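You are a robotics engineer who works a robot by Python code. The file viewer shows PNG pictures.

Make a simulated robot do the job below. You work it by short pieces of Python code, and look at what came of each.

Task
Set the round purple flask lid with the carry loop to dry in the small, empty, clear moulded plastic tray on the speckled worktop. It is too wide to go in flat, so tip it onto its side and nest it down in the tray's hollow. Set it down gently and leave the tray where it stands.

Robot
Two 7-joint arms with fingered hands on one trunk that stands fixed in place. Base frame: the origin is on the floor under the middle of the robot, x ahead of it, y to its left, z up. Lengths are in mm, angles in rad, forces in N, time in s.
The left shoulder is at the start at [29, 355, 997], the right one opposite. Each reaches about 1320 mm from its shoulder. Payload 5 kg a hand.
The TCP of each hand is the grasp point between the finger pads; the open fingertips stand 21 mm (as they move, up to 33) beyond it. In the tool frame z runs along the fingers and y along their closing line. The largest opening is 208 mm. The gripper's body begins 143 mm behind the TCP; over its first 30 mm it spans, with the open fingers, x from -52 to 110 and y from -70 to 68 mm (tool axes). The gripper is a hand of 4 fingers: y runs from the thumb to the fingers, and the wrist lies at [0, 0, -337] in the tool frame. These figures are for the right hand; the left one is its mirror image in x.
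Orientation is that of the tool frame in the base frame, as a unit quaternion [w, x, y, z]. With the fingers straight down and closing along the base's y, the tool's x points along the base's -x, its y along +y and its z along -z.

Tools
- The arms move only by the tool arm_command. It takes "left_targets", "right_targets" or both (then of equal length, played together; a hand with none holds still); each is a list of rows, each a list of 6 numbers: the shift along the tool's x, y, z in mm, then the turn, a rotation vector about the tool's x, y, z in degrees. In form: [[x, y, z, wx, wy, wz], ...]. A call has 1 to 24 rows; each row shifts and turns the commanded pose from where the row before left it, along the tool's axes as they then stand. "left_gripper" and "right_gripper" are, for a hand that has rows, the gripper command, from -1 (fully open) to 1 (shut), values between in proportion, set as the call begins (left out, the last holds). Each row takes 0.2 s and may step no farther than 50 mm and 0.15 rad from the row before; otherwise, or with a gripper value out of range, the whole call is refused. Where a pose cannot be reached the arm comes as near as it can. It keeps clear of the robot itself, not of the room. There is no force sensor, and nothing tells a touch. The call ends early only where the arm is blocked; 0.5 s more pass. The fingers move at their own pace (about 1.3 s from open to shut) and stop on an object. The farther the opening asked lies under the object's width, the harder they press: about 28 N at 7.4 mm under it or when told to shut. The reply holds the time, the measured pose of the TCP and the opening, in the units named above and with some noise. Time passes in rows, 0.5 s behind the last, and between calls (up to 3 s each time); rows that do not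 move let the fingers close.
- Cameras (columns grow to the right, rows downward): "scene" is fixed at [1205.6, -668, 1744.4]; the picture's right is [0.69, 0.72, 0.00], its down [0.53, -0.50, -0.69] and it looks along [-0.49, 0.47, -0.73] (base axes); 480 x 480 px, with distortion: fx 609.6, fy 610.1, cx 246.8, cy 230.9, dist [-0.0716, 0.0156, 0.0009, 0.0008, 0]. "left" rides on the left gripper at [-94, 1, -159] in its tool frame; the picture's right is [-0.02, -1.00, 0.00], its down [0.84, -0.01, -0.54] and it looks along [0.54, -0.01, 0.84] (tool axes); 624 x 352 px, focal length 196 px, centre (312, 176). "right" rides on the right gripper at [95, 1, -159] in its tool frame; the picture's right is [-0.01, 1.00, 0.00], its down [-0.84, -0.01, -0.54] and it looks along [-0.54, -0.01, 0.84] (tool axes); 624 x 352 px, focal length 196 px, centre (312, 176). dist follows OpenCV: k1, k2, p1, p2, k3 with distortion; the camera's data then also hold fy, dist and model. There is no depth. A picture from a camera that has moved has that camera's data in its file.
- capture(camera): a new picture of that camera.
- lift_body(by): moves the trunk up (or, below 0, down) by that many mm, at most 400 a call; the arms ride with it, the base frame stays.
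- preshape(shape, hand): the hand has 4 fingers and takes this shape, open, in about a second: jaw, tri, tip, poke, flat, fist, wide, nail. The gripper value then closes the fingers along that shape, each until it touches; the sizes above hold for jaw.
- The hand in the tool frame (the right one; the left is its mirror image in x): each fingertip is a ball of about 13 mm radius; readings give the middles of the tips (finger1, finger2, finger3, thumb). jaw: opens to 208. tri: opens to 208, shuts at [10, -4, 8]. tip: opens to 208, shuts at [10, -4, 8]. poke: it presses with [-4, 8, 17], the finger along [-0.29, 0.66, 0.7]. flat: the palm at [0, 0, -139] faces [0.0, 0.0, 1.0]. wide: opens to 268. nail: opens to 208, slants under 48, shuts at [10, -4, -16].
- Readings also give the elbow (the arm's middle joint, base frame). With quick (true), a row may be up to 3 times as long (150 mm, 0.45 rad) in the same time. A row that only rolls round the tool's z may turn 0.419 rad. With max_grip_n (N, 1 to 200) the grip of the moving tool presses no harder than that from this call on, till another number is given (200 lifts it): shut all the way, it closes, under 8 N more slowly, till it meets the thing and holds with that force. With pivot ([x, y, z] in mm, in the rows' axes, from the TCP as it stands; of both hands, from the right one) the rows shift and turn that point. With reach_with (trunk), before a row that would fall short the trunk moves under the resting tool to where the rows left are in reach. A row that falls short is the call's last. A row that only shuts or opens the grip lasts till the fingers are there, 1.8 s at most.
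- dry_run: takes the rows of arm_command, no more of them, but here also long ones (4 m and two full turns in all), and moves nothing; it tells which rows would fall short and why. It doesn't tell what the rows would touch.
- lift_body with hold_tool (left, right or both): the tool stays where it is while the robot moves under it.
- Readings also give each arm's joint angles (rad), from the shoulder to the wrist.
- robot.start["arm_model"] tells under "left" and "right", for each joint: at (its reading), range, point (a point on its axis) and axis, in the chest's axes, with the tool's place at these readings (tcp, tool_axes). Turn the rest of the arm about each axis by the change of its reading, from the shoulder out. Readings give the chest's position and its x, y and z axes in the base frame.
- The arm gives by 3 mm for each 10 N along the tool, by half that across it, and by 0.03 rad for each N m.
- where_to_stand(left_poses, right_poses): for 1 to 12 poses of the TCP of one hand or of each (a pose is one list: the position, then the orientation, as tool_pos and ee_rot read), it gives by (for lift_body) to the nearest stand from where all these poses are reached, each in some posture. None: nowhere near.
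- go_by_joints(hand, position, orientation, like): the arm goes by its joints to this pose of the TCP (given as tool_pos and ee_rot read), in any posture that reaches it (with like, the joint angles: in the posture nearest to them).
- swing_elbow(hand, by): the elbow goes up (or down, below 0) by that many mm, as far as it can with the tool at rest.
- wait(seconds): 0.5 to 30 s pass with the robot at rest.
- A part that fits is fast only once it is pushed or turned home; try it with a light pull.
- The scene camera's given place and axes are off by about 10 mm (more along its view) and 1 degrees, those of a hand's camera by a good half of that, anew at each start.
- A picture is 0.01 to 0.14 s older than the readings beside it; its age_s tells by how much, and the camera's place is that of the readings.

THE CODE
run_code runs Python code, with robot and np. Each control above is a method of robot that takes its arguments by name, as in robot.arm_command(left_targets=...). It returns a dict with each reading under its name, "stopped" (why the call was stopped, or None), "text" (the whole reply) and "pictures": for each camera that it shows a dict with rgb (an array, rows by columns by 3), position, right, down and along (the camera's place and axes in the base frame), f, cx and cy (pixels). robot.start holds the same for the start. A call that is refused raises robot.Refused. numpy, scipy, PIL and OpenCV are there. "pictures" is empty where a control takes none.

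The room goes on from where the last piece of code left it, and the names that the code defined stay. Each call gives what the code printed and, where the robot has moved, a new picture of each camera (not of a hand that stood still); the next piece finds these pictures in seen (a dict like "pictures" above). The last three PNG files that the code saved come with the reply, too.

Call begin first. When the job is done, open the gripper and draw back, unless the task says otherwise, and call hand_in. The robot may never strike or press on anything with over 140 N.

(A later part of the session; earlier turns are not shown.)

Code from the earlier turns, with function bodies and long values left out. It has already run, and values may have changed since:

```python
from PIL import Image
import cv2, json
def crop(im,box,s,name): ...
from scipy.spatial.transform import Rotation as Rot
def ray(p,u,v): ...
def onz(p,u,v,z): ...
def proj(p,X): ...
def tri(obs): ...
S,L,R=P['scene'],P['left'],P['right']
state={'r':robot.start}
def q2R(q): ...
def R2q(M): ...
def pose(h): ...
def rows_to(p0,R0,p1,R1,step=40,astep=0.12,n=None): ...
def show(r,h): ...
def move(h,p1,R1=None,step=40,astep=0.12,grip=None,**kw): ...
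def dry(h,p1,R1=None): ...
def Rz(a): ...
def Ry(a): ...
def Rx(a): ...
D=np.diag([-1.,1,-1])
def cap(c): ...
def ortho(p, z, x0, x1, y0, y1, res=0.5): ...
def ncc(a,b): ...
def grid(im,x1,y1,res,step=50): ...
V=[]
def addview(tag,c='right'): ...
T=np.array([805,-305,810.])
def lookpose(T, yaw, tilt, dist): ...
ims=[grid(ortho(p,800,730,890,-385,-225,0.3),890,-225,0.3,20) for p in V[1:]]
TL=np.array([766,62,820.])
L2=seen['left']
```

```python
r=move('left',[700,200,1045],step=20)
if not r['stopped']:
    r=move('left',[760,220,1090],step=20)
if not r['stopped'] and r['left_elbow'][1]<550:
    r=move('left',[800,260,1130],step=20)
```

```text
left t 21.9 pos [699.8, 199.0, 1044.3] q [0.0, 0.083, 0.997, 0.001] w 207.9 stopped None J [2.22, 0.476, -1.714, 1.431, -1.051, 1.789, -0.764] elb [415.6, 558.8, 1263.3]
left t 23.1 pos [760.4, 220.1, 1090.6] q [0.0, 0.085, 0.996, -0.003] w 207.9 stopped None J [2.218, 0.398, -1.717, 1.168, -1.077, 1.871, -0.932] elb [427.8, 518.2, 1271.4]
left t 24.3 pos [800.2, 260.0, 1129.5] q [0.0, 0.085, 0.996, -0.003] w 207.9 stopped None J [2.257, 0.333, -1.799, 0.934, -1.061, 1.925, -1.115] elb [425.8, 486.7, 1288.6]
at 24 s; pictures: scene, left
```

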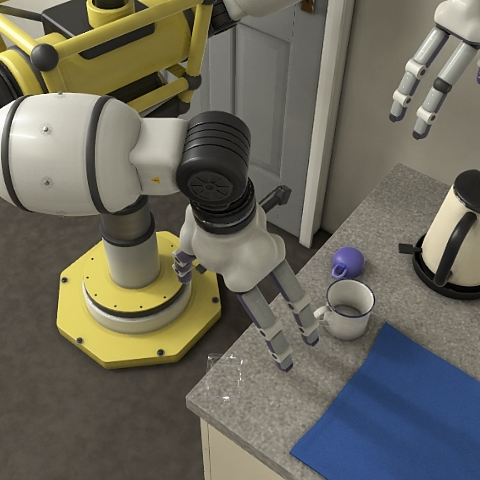

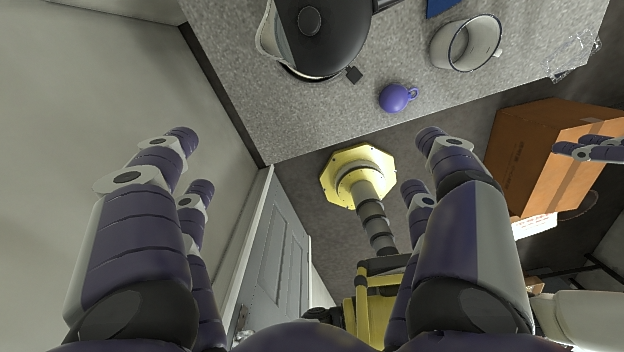

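```python
L3=seen['left']
r=move('left',[830,320,1160],step=20)
if not r['stopped'] and r['left_elbow'][1]<520:
    r=move('left',[850,370,1180],step=20)
print(tri([(L3,309,19),(S,468,183)]))
```

```text
left t 25.5 pos [828.9, 319.8, 1159.7] q [0.0, 0.084, 0.996, -0.003] w 207.9 stopped None J [2.25, 0.298, -1.812, 0.714, -1.121, 1.998, -1.299] elb [433.2, 471.0, 1287.0]
left t 26.5 pos [849.6, 370.4, 1181.6] q [0.001, 0.085, 0.996, -0.005] w 207.9 stopped None J [2.276, 0.206, -2.072, 0.443, -0.972, 2.018, -1.531] elb [439.0, 425.4, 1295.7]
(array([904.07, 231.6 , 976.47]), [24.5, 24.5])
at 26 s; pictures: scene, left
```

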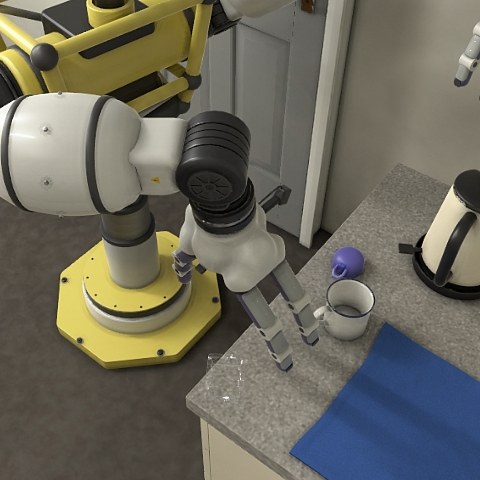

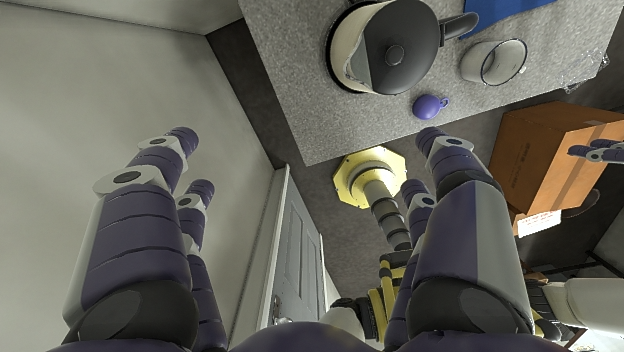

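```python
def go(h,p,M=None,**k):
    r=move(h,p,M,**k)
    if r['stopped']: raise Exception('stopped')
    return r
go('right',[720,-100,960],Rz(-60)@D@Ry(5)); robot.wait(seconds=0.5); addview('mid')
go('right',[715,40,930],Rz(-45)@D@Ry(0)); robot.wait(seconds=0.5); addview('lid1')
go('right',[680,50,880],Rz(0)@D@Ry(-15)); robot.wait(seconds=0.5); addview('lid2')
Image.fromarray(np.vstack([v['rgb'] for v in V[-3:]])).save('a.png')
```

```text
right t 27.9 pos [720.7, -100.2, 961.7] q [-0.035, 0.501, 0.864, 0.022] w 207.9 stopped None J [2.21, 0.342, -1.881, 1.393, 2.211, -1.559, 0.447] elb [440.2, -494.4, 1263.2]
right t 30.1 pos [715.7, 40.6, 932.3] q [-0.003, 0.384, 0.923, 0.003] w 207.9 stopped None J [2.162, 0.084, -1.852, 1.25, 2.173, -1.55, 0.297] elb [467.2, -365.3, 1253.9]
right t 33.1 pos [679.5, 51.8, 878.8] q [0.129, 0.001, 0.992, 0.001] w 207.9 stopped None J [2.178, 0.157, -1.826, 1.634, 1.873, -1.358, -0.164] elb [461.1, -401.0, 1261.5]
at 34 s; pictures: scene, right, a.png
```

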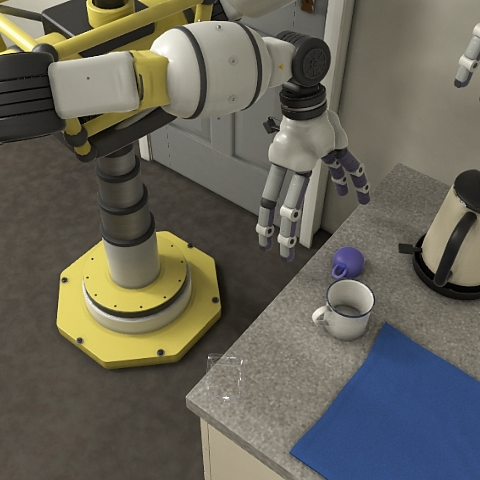

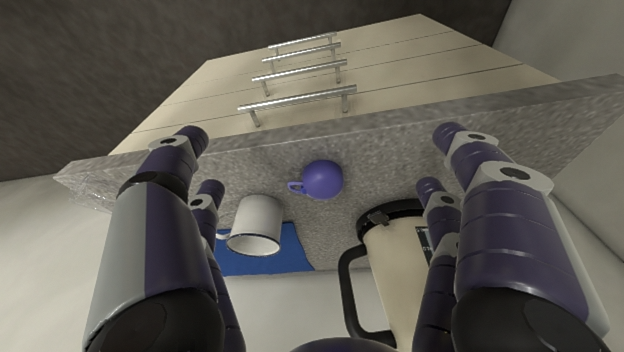

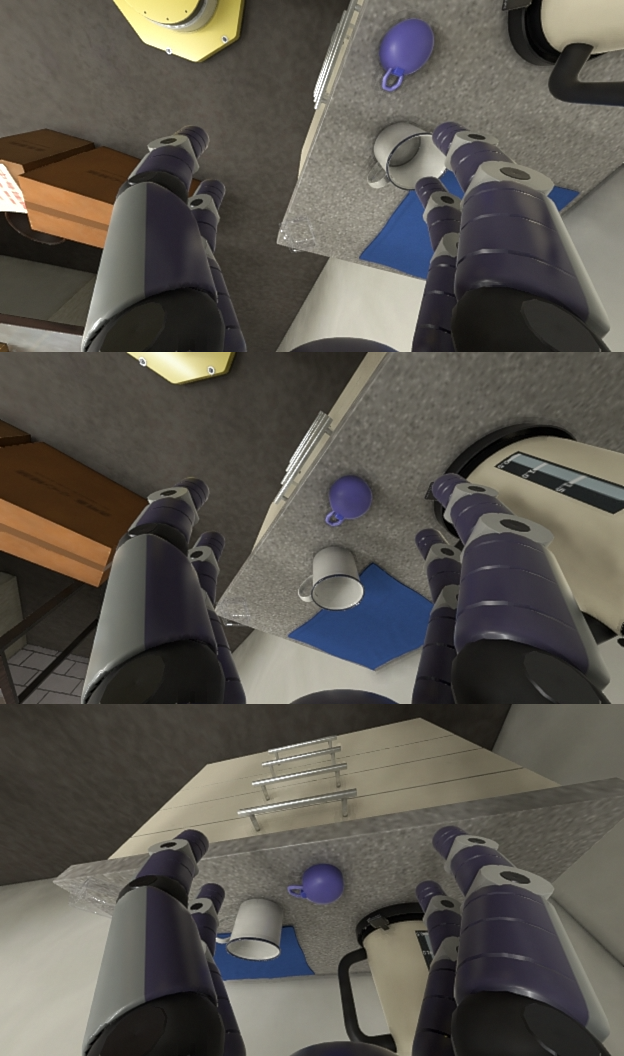

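```python
from scipy.optimize import least_squares
# mask of the fingers in the right picture
fm=np.zeros((352,624),np.uint8)
cv2.fillPoly(fm,[np.array([[75,352],[85,280],[110,180],[145,130],[195,115],[215,140],[232,180],[228,240],[255,352]]),np.array([[405,352],[418,240],[408,180],[428,120],[460,112],[505,130],[565,175],[620,330],[620,352]]),np.array([[270,352],[300,330],[370,330],[400,352]])],1)
def corr(p,h,dv=None):
    q=dict(p); A=np.c_[p['right'],p['down'],p['along']]
    u,_,vt=np.linalg.svd(A);A=u@vt
    A2=A@Rot.from_rotvec(h[:3]).as_matrix(); pos=np.array(p['position'])+A@h[3:6]
    if dv is not None:
        A2=Rot.from_rotvec(dv[:3]).as_matrix()@A2; pos=pos+dv[3:6]
    q['right'],q['down'],q['along']=A2.T; q['position']=pos
    q['f']=p['f']*(1+h[6]) if len(h)>6 else p['f']
    return q
def hp(a):
    a=a.astype(np.float32).mean(2); return cv2.GaussianBlur(a,(0,0),1.2)-cv2.GaussianBlur(a,(0,0),6)
def valid(p,pts):
    uv=proj(p,pts)
    if (uv[:,0]<3).any() or (uv[:,0]>620).any() or (uv[:,1]<3).any() or (uv[:,1]>348).any(): return False
    return not fm[uv[:,1].astype(int),uv[:,0].astype(int)].any()
cents=[(x,y) for x in range(700,950,35) for y in range(-330,330,35) if x>772-0.175*(y+368)+28]
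def matches(Vc,z,sr=14):
    Ms=[]
    for (x,y) in cents:
        hw=22
        pts=np.array([[x+a,y+b,z] for a in(-hw,0,hw) for b in (-hw,0,hw)])
        ok=[i for i,p in enumerate(Vc) if valid(p,pts)]
        O={i:ortho(Vc[i],z,x-hw-sr,x+hw+sr,y-hw-sr,y+hw+sr,1) for i in ok}
        ok=[i for i in ok if O[i][sr:-sr,sr:-sr].astype(float).std(axis=(0,1)).max()<14 and abs(np.diff(O[i][sr:-sr,sr:-sr].mean((0,1)))).max()<18]
        for a in ok:
            for b in ok:
                if a>=b: continue
                m=cv2.matchTemplate(hp(O[b]),hp(O[a])[sr:-sr,sr:-sr],cv2.TM_CCOEFF_NORMED)
                _,v,_,l=cv2.minMaxLoc(m)
                if v<0.6 or min(l)==0 or max(l)==2*sr: continue
                c,r_=l
                dc=0.5*(m[r_,c-1]-m[r_,c+1])/(m[r_,c-1]-2*v+m[r_,c+1]); dr=0.5*(m[r_-1,c]-m[r_+1,c])/(m[r_-1,c]-2*v+m[r_+1,c])
                ua=proj(Vc[a],[x,y,z])[0]; ub=proj(Vc[b],[x-(r_+dr-sr),y-(c+dc-sr),z])[0]
                Ms.append((a,b,*ua,*ub))
    return np.array(Ms)
def onzv(p,uv,z):
    d=((uv[:,0]-p['cx'])/p['f'])[:,None]*p['right']+((uv[:,1]-p['cy'])/p['f'])[:,None]*p['down']+p['along']
    return p['position']+d*((z-p['position'][2])/d[:,2])[:,None]
def BA(V,Ms,x0=None):
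    n=len(V)
    def cams(x): return [corr(p,x[:7],x[8+6*i:14+6*i]) for i,p in enumerate(V)]
    def res(x):
        C=cams(x);A=np.zeros((len(Ms),3));B=A.copy()
        for i in range(n):
            k=Ms[:,0]==i; A[k]=onzv(C[i],Ms[k,2:4],x[7]); k=Ms[:,1]==i; B[k]=onzv(C[i],Ms[k,4:6],x[7])
        e=(A-B)[:,:2].ravel()/0.7
        e=np.sign(e)*np.sqrt(2*(np.sqrt(1+e*e)-1))
        dv=x[8:].reshape(n,6)
        return np.r_[e,x[:3]/0.012,x[3:6]/5,x[6]/0.003,(dv[:,:3]/0.002).ravel(),(dv[:,3:]/0.5).ravel()]
    if x0 is None: x0=np.r_[np.zeros(7),800,np.zeros(6*n)]
    s=least_squares(res,x0,x_scale='jac')
    cov=np.linalg.inv(s.jac.T@s.jac)
    print('h rot deg',np.degrees(s.x[:3]),'t',s.x[3:6],'f',s.x[6],'z',s.x[7],'rms',np.sqrt(np.mean(s.fun[:2*len(Ms)]**2)),len(Ms),'sd',np.degrees(np.sqrt(np.diag(cov))[:3]),np.sqrt(np.diag(cov))[3:8])
    return s.x,cams(s.x)
Ms=matches(V,800); x,C=BA(V,Ms)
Ms=matches(C,x[7],6); x,C=BA(V,Ms,x)
print(x[8:].reshape(-1,6)*[57.3,57.3,57.3,1,1,1]); print([(int((Ms[:,:2]==i).sum())) for i in range(len(V))])
H=x[:7];ZT=x[7]
```

```text
h rot deg [-0.3   0.05 -0.  ] t [-8.05 -1.57 -2.86] f 0.0008961768739672663 z 797.9349033402456 rms 0.32335287670530455 532 sd [0.07 0.07 0.1 ] [0.45 0.69 1.44 0.   1.32]
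h rot deg [-0.31  0.05  0.02] t [-7.97 -1.67 -2.8 ] f 0.0009383503028544214 z 797.7793430677388 rms 0.17569348870744603 569 sd [0.07 0.07 0.1 ] [0.45 0.67 1.44 0.   1.31]
[[ 0.06  0.11  0.03  0.38  0.48 -0.27]
 [ 0.01 -0.09 -0.05 -0.01 -0.14  0.31]
 [-0.05 -0.03  0.06 -0.    0.02 -0.48]
 [-0.09 -0.07 -0.07  0.19 -0.44  0.18]
 [ 0.01  0.07  0.05 -0.49  0.06  0.07]
 [ 0.06 -0.   -0.01  0.04  0.27 -0.25]
 [-0.08  0.01 -0.06 -0.08 -0.49  0.36]
 [ 0.11 -0.06  0.03  0.28  0.35 -0.21]
 [-0.08 -0.    0.04 -0.37 -0.02  0.23]
 [-0.01 -0.02  0.02  0.06 -0.1   0.06]]
[128, 98, 128, 88, 109, 124, 132, 159, 148, 24]
at 34 s; pictures: none, as the robot has not moved
```

```python
def orthoF(p,c,yaw,hw,hh,res=0.2):
    # picture: right = +u (at yaw), up = +v
    u=np.array([np.cos(np.radians(yaw)),np.sin(np.radians(yaw)),0]);v=np.array([-u[1],u[0],0])
    A,B=np.meshgrid(np.arange(-hw,hw,res),np.arange(hh,-hh,-res))
    X=np.array(c)+A.reshape(-1,1)*u+B.reshape(-1,1)*v
    uv=proj(p,X).astype(np.float32).reshape(*A.shape,2)
    im=cv2.remap(p['rgb'],uv[...,0],uv[...,1],cv2.INTER_CUBIC)
    return im
def ticks(im,hw,hh,res):
    im=np.ascontiguousarray(im)
    for a in range(-int(hw)//10*10+10,int(hw),10):
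        c=int((a+hw)/res); cv2.line(im,(c,0),(c,6),(255,0,0),1); cv2.putText(im,str(a),(c-10,18),0,0.35,(255,255,0),1)
    for b in range(-int(hh)//10*10+10,int(hh),10):
        r=int((hh-b)/res); cv2.line(im,(0,r),(6,r),(255,0,0),1); cv2.putText(im,str(b),(8,r+4),0,0.35,(255,255,0),1)
    return im
def st(im): return np.clip((im.astype(float)-70)*2.2,0,255).astype(np.uint8)
for z,n in ((ZT,'a.png'),(ZT+20,'b.png')):
    ims=[ticks(st(orthoF(p,[804,-310,z],-47,55,45,0.2)),55,45,0.2) for p in C[1:7]]
    Image.fromarray(np.vstack([np.hstack(ims[:3]),np.hstack(ims[3:])])).save(n)
def cr(p,X,hw=40,s=6):
    u,v=proj(p,X)[0]; u=int(u);v=int(v)
    I=Image.fromarray(p['rgb']).crop((u-hw,v-hw,u+hw,v+hw)).resize((2*hw*s,2*hw*s),Image.BICUBIC); return np.array(I)
Image.fromarray(np.hstack([cr(p,[766,52,820],42,6) for p in C[7:]])).save('c.png')
```

```text
at 34 s; pictures: a.png, b.png, c.png
```

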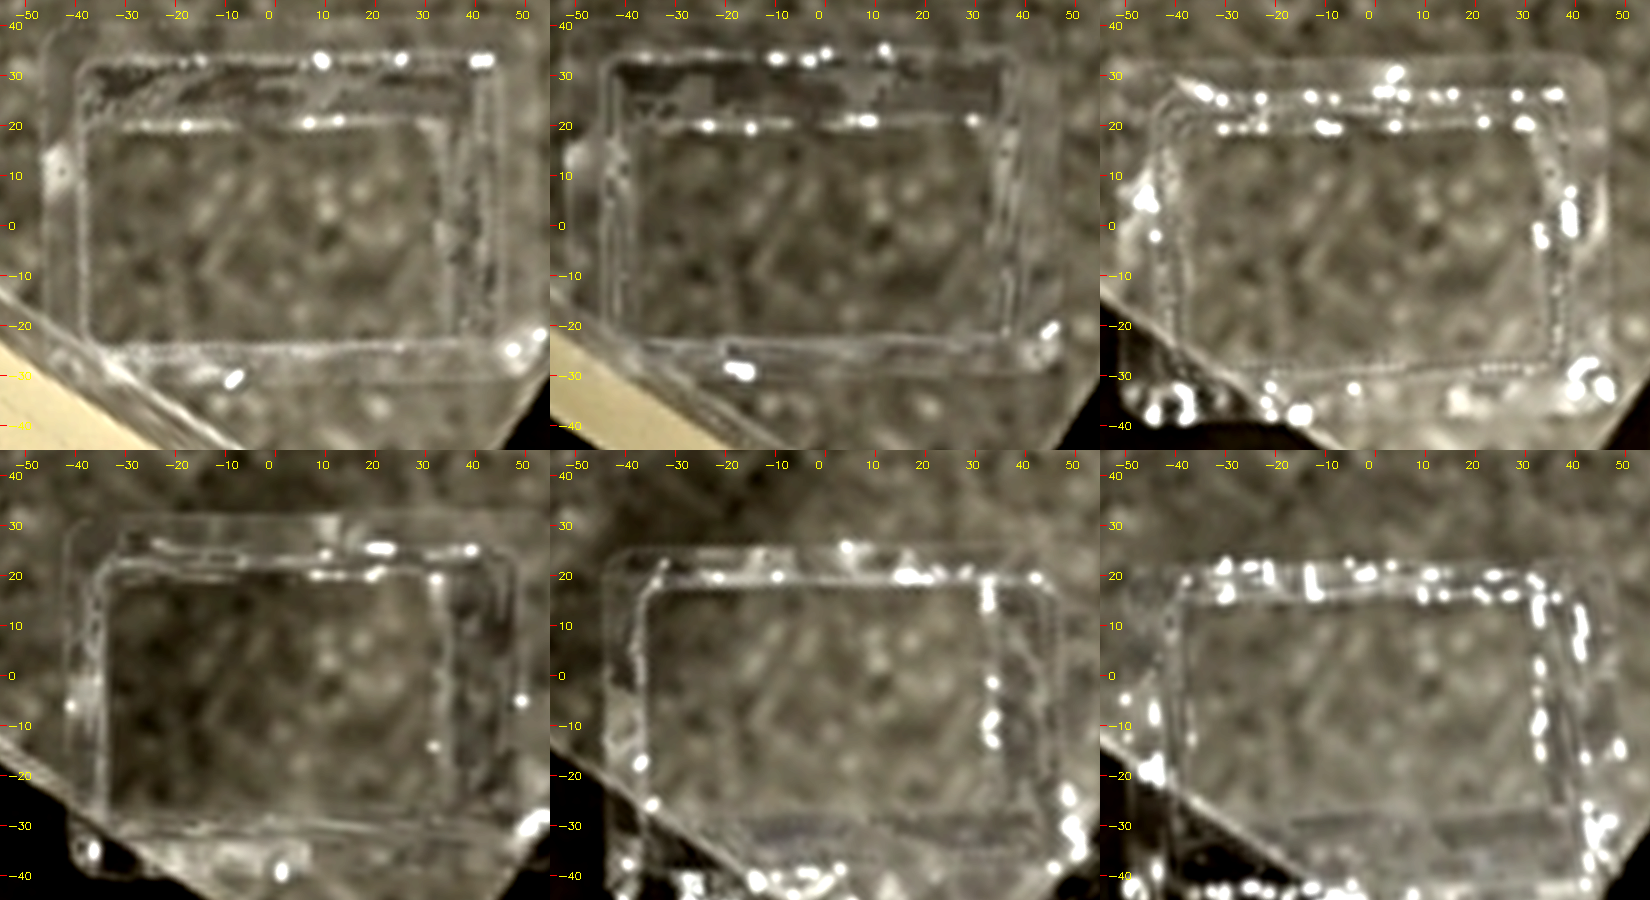

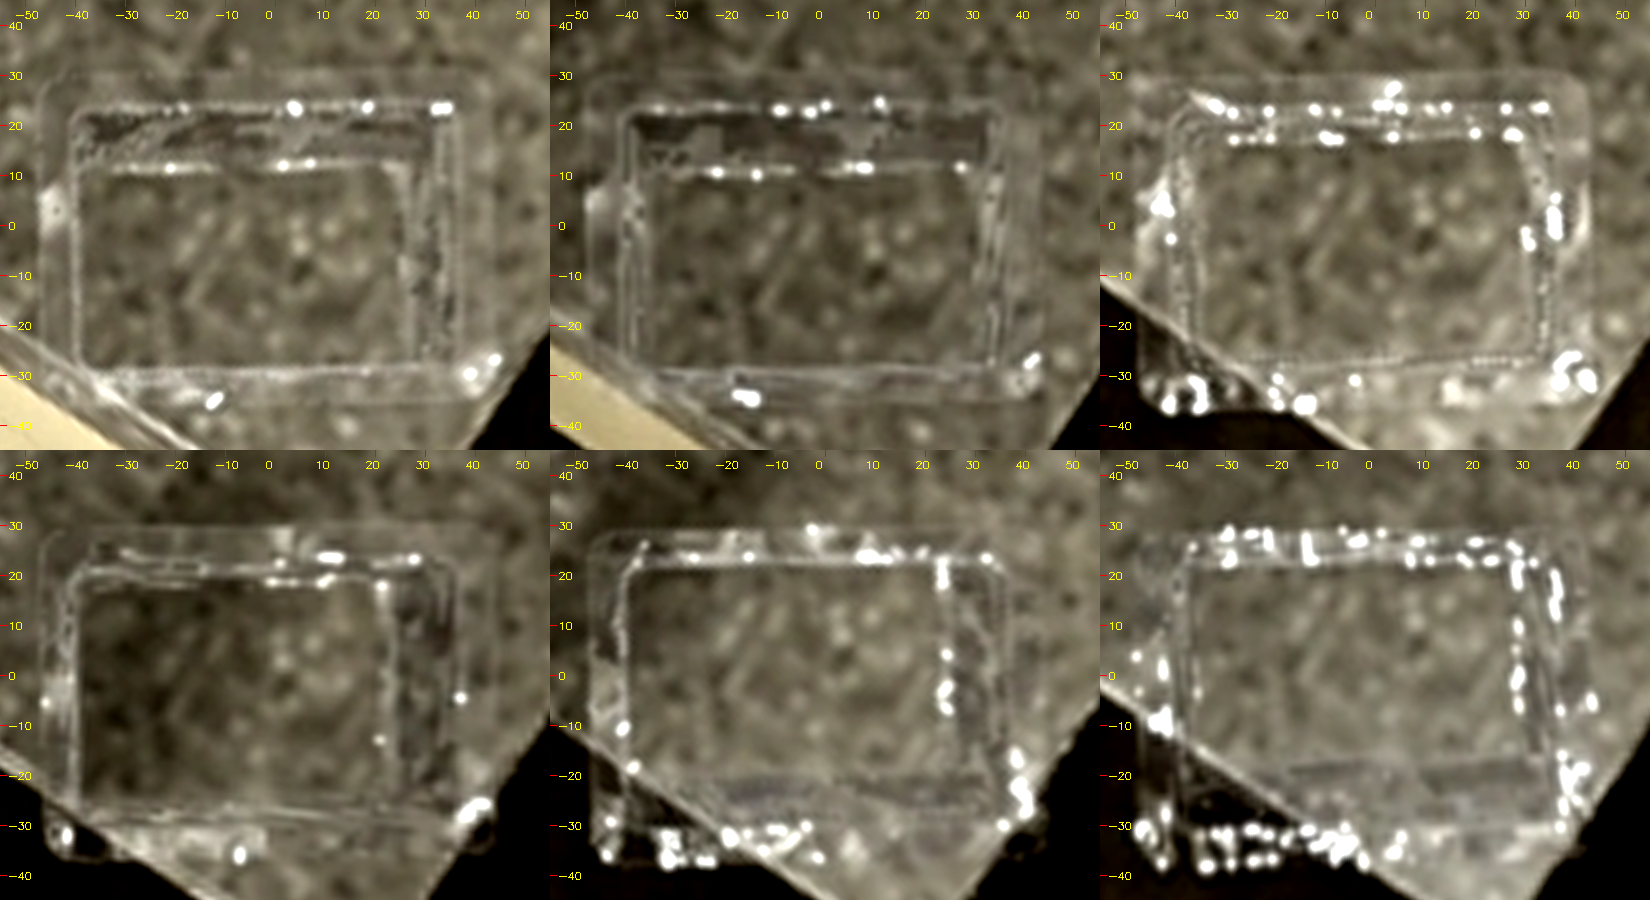

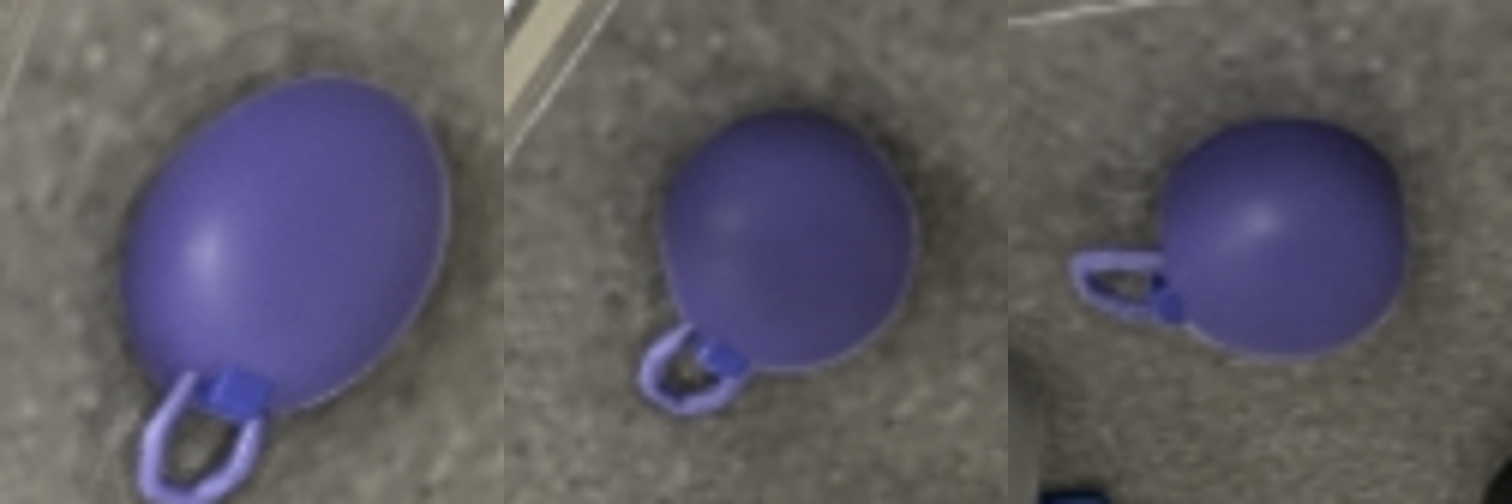

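```python
Mv=Rz(5)@D@Ry(-55)
print(Mv)
dry('right',[720,50,875],Mv)
go('right',[690,50,890],Rz(5)@D@Ry(-35))
```

```text
[[-0.57 -0.09  0.82]
 [-0.05  1.    0.07]
 [-0.82  0.   -0.57]]
every row is in reach
right fingertips at the last pose, as now bent (base frame): [[700.0, 164.0, 846.0], [733.0, 167.0, 894.0], [753.0, -66.0, 895.0], [720.0, -69.0, 847.0]]
right t 34.8 pos [689.3, 47.6, 890.9] q [0.302, -0.045, 0.952, 0.012] w 207.9 stopped None J [2.278, 0.187, -1.894, 1.904, 1.515, -1.21, 0.07] elb [436.2, -414.7, 1303.2]
at 35 s; pictures: scene, right
```

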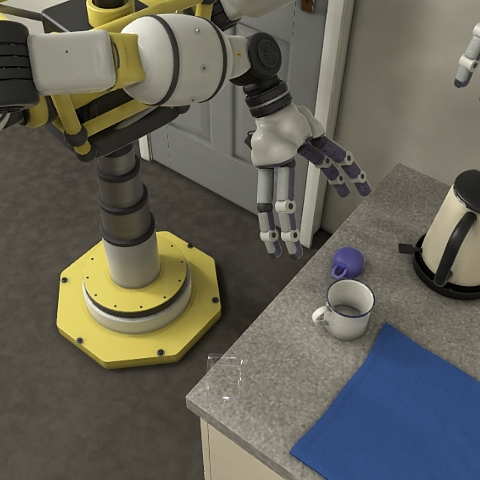

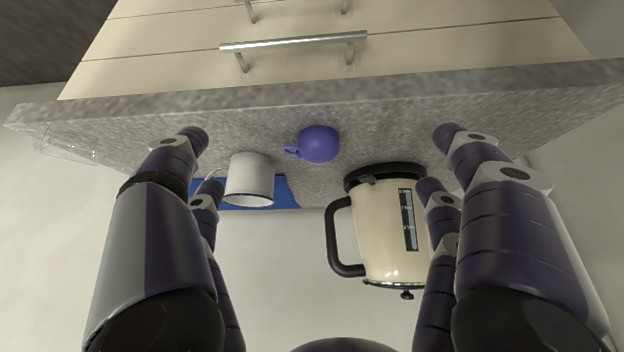

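```python
addview('lid3')
go('right',[735,55,870],Rz(5)@D@Ry(-58),step=20,astep=0.08); robot.wait(seconds=0.5); addview('lid4')
C=C[:10]+[corr(p,H) for p in V[10:]]
Image.fromarray(np.hstack([cr(p,[766,52,820],50,8)[::-1,::-1] for p in C[10:]])).save('c.png')
print(C[-1]['position'])
```

```text
right t 36.2 pos [735.2, 54.8, 870.4] q [0.484, -0.037, 0.874, 0.022] w 207.9 stopped None J [2.271, 0.094, -2.054, 2.049, 0.969, -1.246, 0.511] elb [442.6, -368.4, 1296.4]
[548.94  31.96 871.92]
at 37 s; pictures: scene, right, c.png
```

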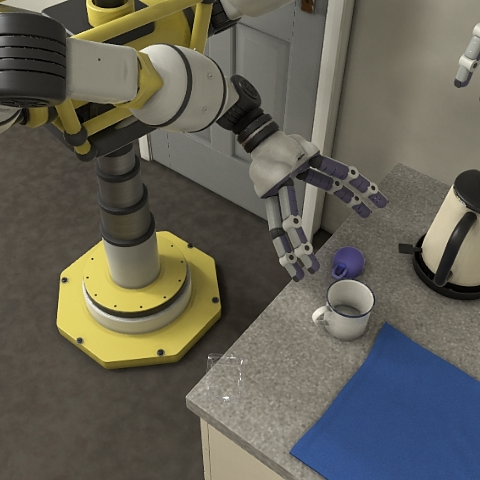

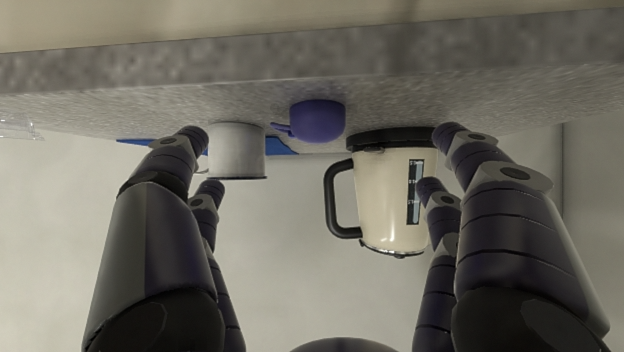

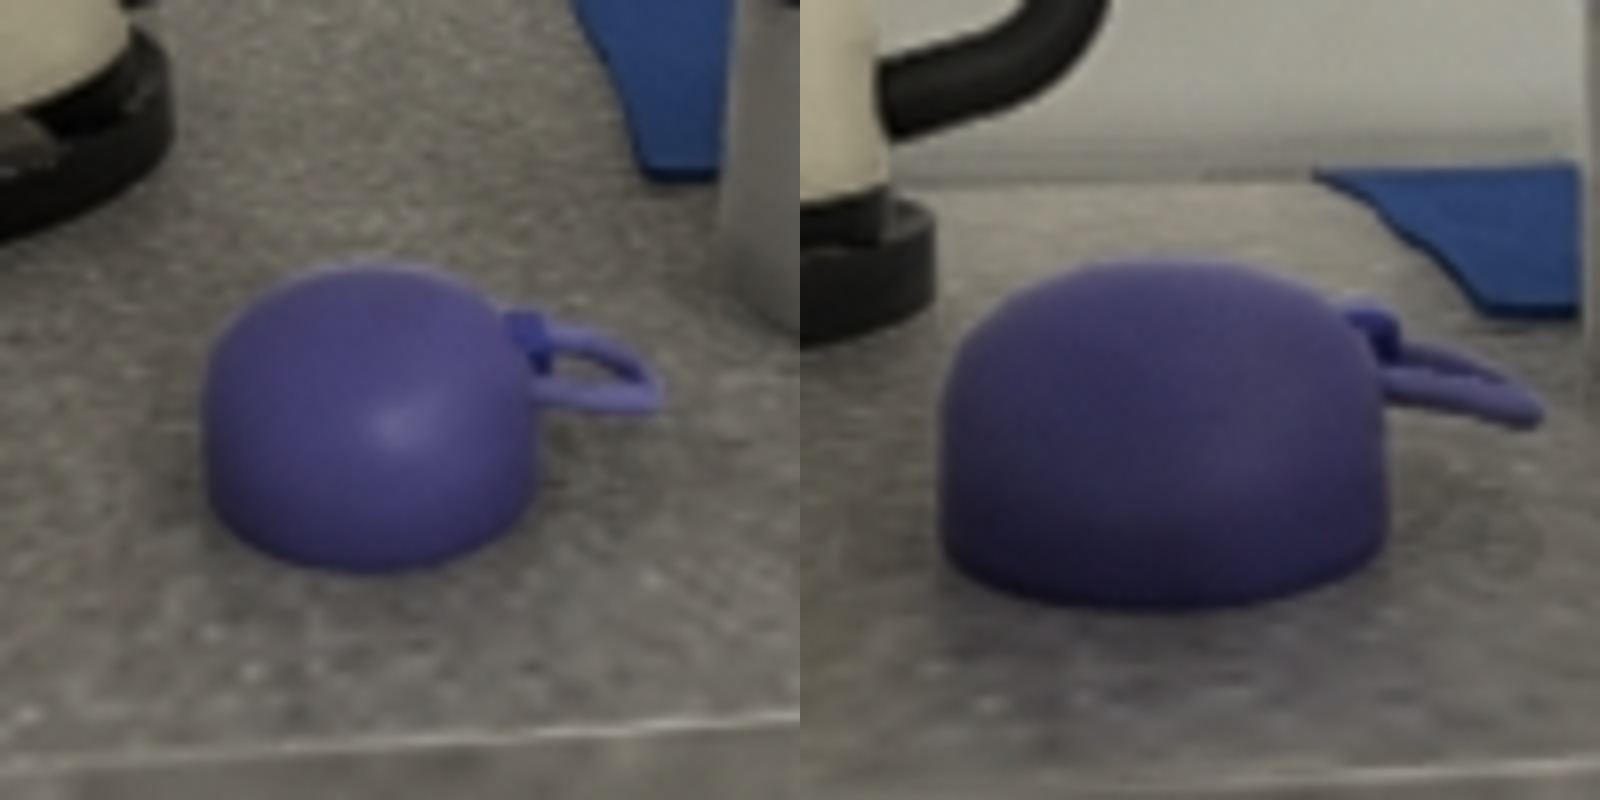

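```python
from scipy.spatial import ConvexHull
def purple_contour(p,X,hw=45,s=4):
    u,v=proj(p,X)[0]; u=int(u);v=int(v)
    I=np.array(Image.fromarray(p['rgb']).crop((u-hw,v-hw,u+hw,v+hw)).resize((2*hw*s,2*hw*s),Image.BICUBIC)).astype(float)
    k=(I[...,2]-I[...,1])/(I.sum(2)/3+25)
    m=((k>0.13)&(I[...,0]>I[...,1]*0.85)).astype(np.uint8)
    m=cv2.morphologyEx(m,cv2.MORPH_CLOSE,np.ones((5,5),np.uint8))
    cs,_=cv2.findContours(m,cv2.RETR_EXTERNAL,cv2.CHAIN_APPROX_NONE)
    c=max(cs,key=lambda c:cv2.pointPolygonTest(c,(hw*s,hw*s),True))[:,0]
    return (c+0.5)/s-0.5+[u-hw,v-hw]
th=np.linspace(0,2*np.pi,72,endpoint=False)
def lidpts(r,h1,h,e=2):
    prof=[(r,0),(r,h1)]+[(r*np.cos(a)**(2/e),h1+(h-h1)*np.sin(a)**(2/e)) for a in np.linspace(0.1,1.55,12)]
    return np.vstack([np.c_[a*np.cos(th),a*np.sin(th),np.full(72,b)] for a,b in prof])
def hd(uv,c):
    E=ConvexHull(uv).equations; return (c@E[:,:2].T+E[:,2]).max(1)
cs=[purple_contour(p,[766,58,818])[::3] for p in C[7:]]
def res(x): return np.concatenate([hd(proj(p,lidpts(*x[3:])+x[:3]),c) for p,c in zip(C[7:],cs)])
s=least_squares(res,[766,58,798,30,20,40,2],loss='cauchy',f_scale=0.4); print(s.x); LX=s.x
def over(p,X,sets,hw=45,s=6):
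    u,v=proj(p,X)[0]; u=int(u);v=int(v)
    I=np.array(Image.fromarray(p['rgb']).crop((u-hw,v-hw,u+hw,v+hw)).resize((2*hw*s,2*hw*s),Image.BICUBIC))
    for uv,col in sets:
        q=((uv-[u-hw,v-hw]+0.5)*s-0.5).round().astype(np.int32); cv2.polylines(I,[q],True,col,1)
    return I
def hull(uv): return uv[ConvexHull(uv).vertices]
ims=[over(p,[766,50,818],[(hull(proj(p,lidpts(*LX[3:])+LX[:3])),(255,255,0))]) for p in C[7:]]
Image.fromarray(np.vstack([np.hstack(ims[:3]),np.hstack(ims[3:]+[ims[0]*0])])).save('a.png')
ims=[grid(ortho(p,z,720,940,-150,110,0.5),940,110,0.5,20) for z in (825,875) for p in (C[7],C[8],C[9])]
Image.fromarray(np.vstack([np.hstack(ims[:3]),np.hstack(ims[3:])])).save('b.png')
```

```text
[771.89  56.07 798.65  31.48  21.29  37.46   1.88]
at 37 s; pictures: a.png, b.png
```

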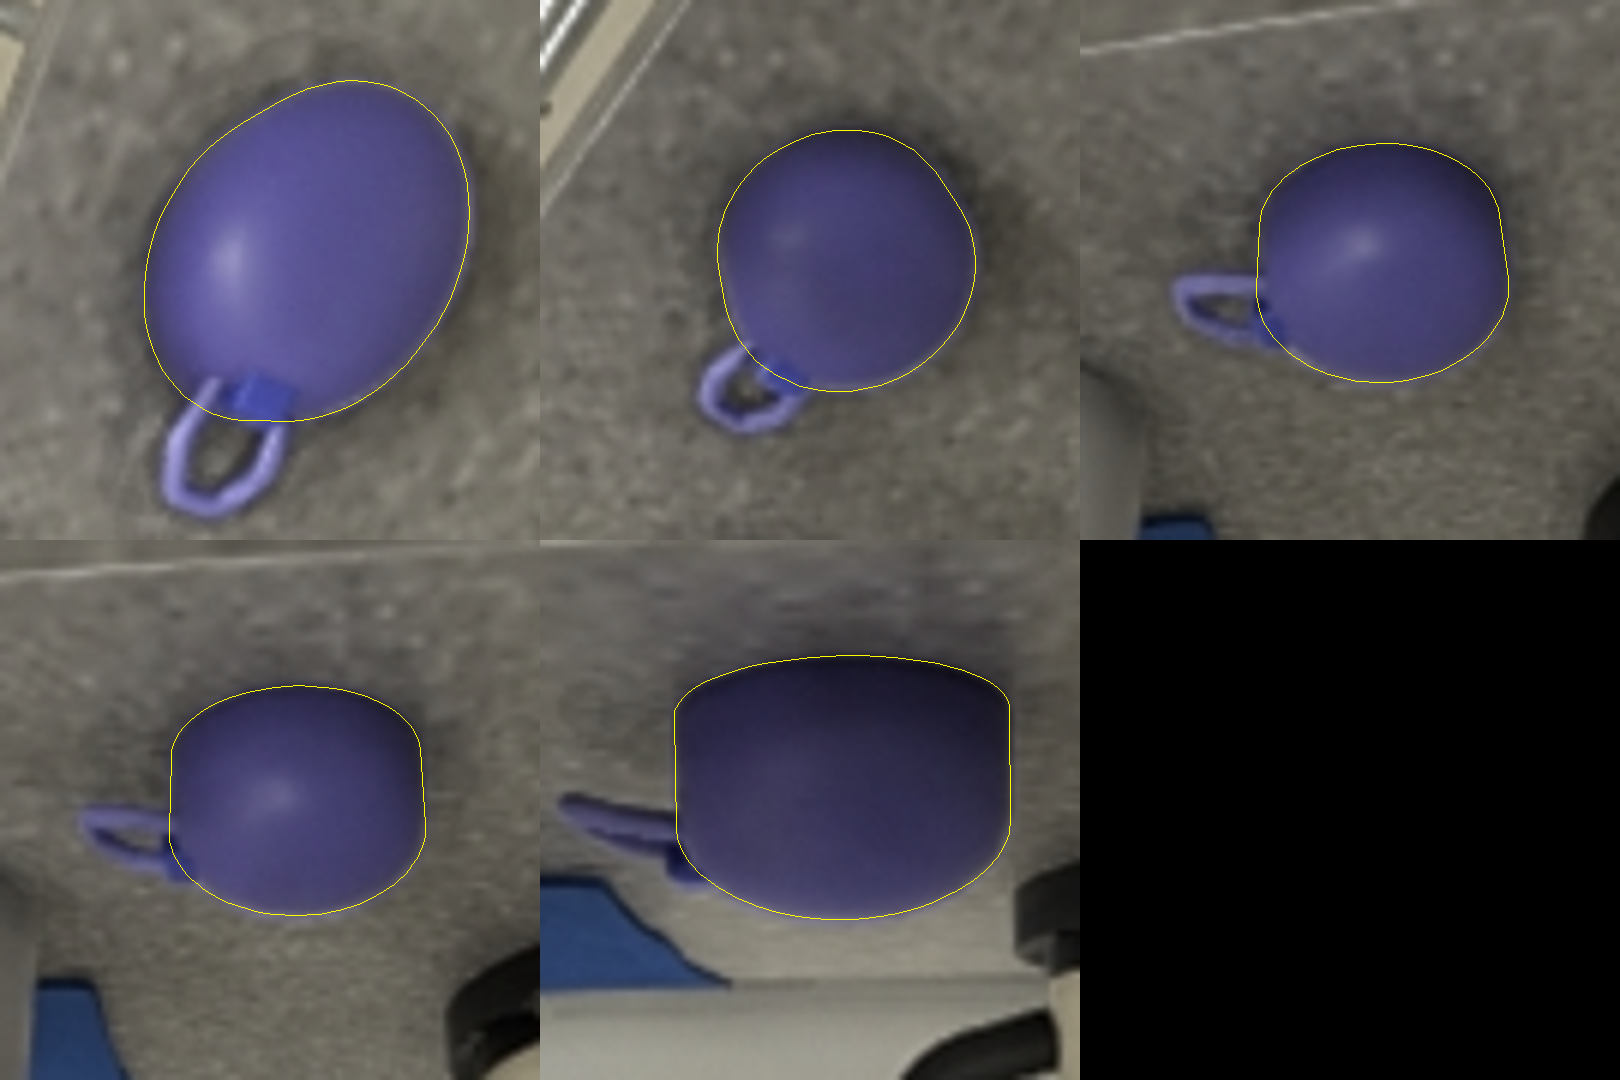

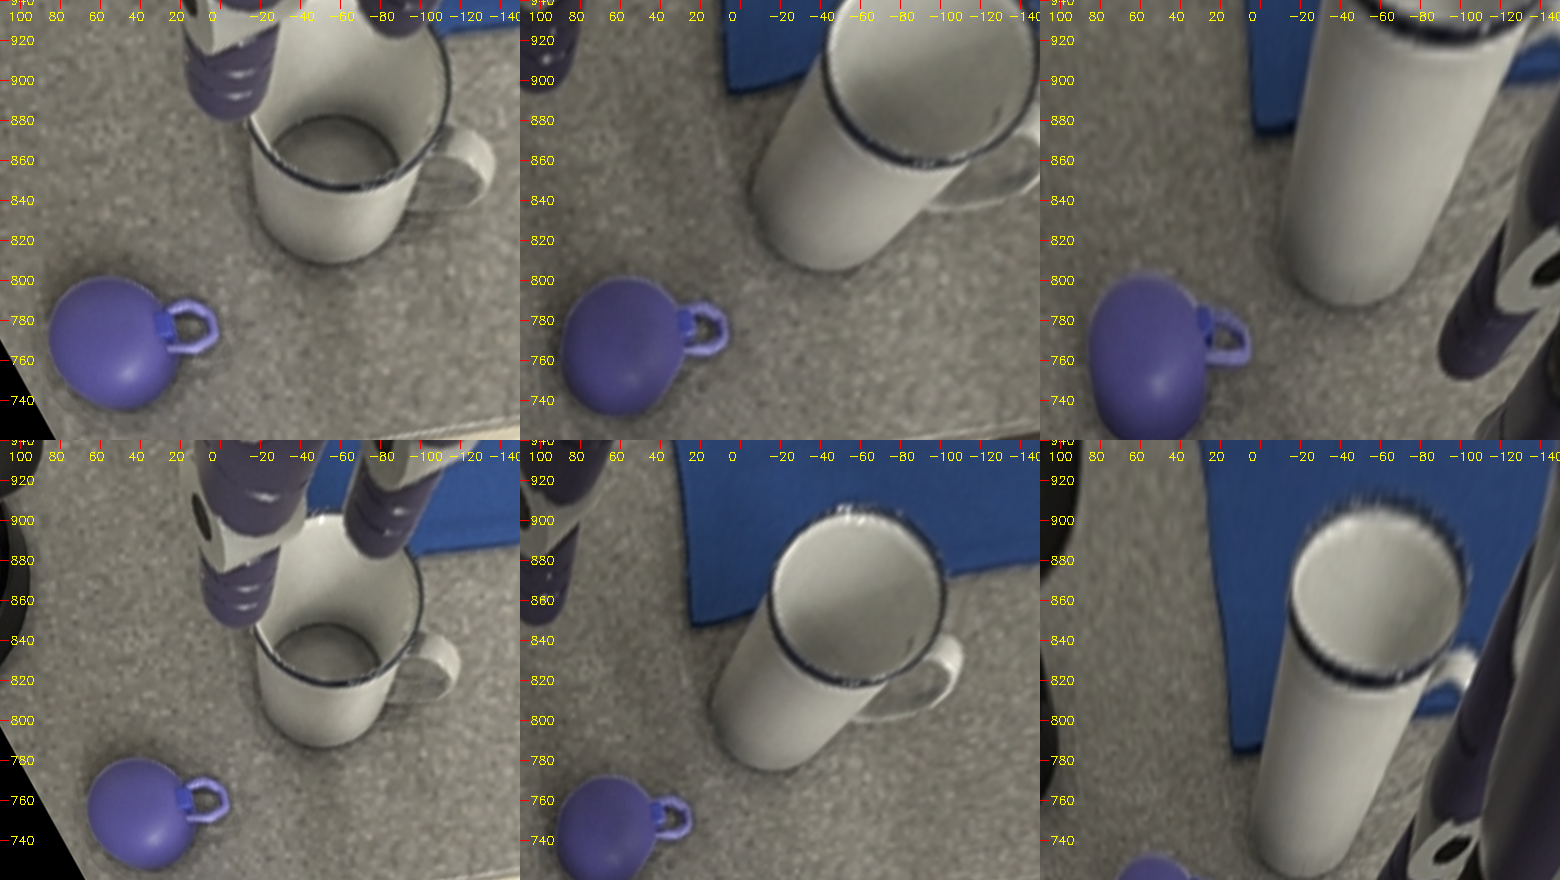

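```python
go('right',[690,40,930],Rz(0)@D@Ry(-35),step=25)
go('right',[700,-150,980],Rz(-84)@D@Ry(20))
def grip(g,n=4,h='right',**k):
    r=robot.arm_command(**{h+'_targets':[[0]*6]*n,h+'_gripper':g},**k); state['r']=r
    print(g,'w',r[h+'_width'],r[h+'_fingertips'],r['stopped']); return r
ims=[]
for sh in ('tri','tip'):
    r=robot.preshape(shape=sh,hand='right'); state['r']=r; print(sh,r['right_width'],r['right_fingertips'])
    for g in (-0.4,0,0.2,0.4):
        grip(g)
    ims.append((cap('right')['rgb'],cap('scene')['rgb']))
Image.fromarray(np.vstack([a for a,b in ims])).save('a.png')
Image.fromarray(np.hstack([b for a,b in ims])).save('b.png')
```

```text
right t 37.9 pos [689.8, 41.1, 927.9] q [0.299, -0.002, 0.954, -0.001] w 207.9 stopped None J [2.32, 0.178, -1.873, 1.857, 1.592, -1.272, 0.086] elb [420.5, -412.2, 1320.9]
right t 41.3 pos [698.8, -150.8, 979.8] q [-0.132, 0.661, 0.729, 0.119] w 207.9 stopped None J [2.227, 0.6, -1.871, 1.555, 2.321, -1.395, 0.789] elb [393.5, -614.7, 1238.9]
tri 207.9 [[29.0, 117.1, 8.8], [-29.0, 117.1, 9.0], [-29.6, -116.4, 8.1], [29.1, -116.3, 7.8]]
-0.4 w 139.2 [[28.5, 85.7, 7.7], [-29.3, 84.9, 8.3], [-28.8, -84.9, 8.3], [28.5, -85.1, 7.8]] None
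0 w 103.1 [[28.2, 63.7, 7.5], [-28.6, 64.7, 8.0], [-28.8, -63.6, 8.7], [30.1, -64.8, 8.5]] None
0.2 w 83.1 [[29.0, 54.7, 8.2], [-28.6, 54.7, 8.2], [-29.0, -55.0, 8.6], [29.3, -54.1, 8.1]] None
0.4 w 63.0 [[29.3, 43.6, 8.1], [-29.1, 43.7, 7.8], [-29.6, -44.0, 7.9], [29.4, -44.4, 7.6]] None
tip 194.4 [[29.2, 114.9, 9.1], [-28.1, 115.7, 9.6], [-28.4, -115.2, 10.0], [28.8, -115.1, 9.1]]
-0.4 w 141.8 [[29.3, 86.4, 7.8], [-28.8, 85.9, 8.1], [-28.9, -86.6, 8.9], [29.0, -85.3, 8.3]] None
0 w 104.4 [[28.9, 65.8, 7.8], [-28.9, 65.8, 7.7], [-29.6, -63.5, 7.4], [29.1, -64.9, 8.7]] None
0.2 w 83.6 [[29.7, 54.0, 8.1], [-28.8, 54.4, 7.6], [-29.7, -54.5, 7.7], [28.7, -54.5, 8.5]] None
0.4 w 62.1 [[29.3, 43.3, 7.9], [-29.2, 44.4, 7.8], [-29.3, -42.5, 8.0], [28.7, -44.2, 9.6]] None
at 62 s; pictures: scene, right, a.png, b.png
```

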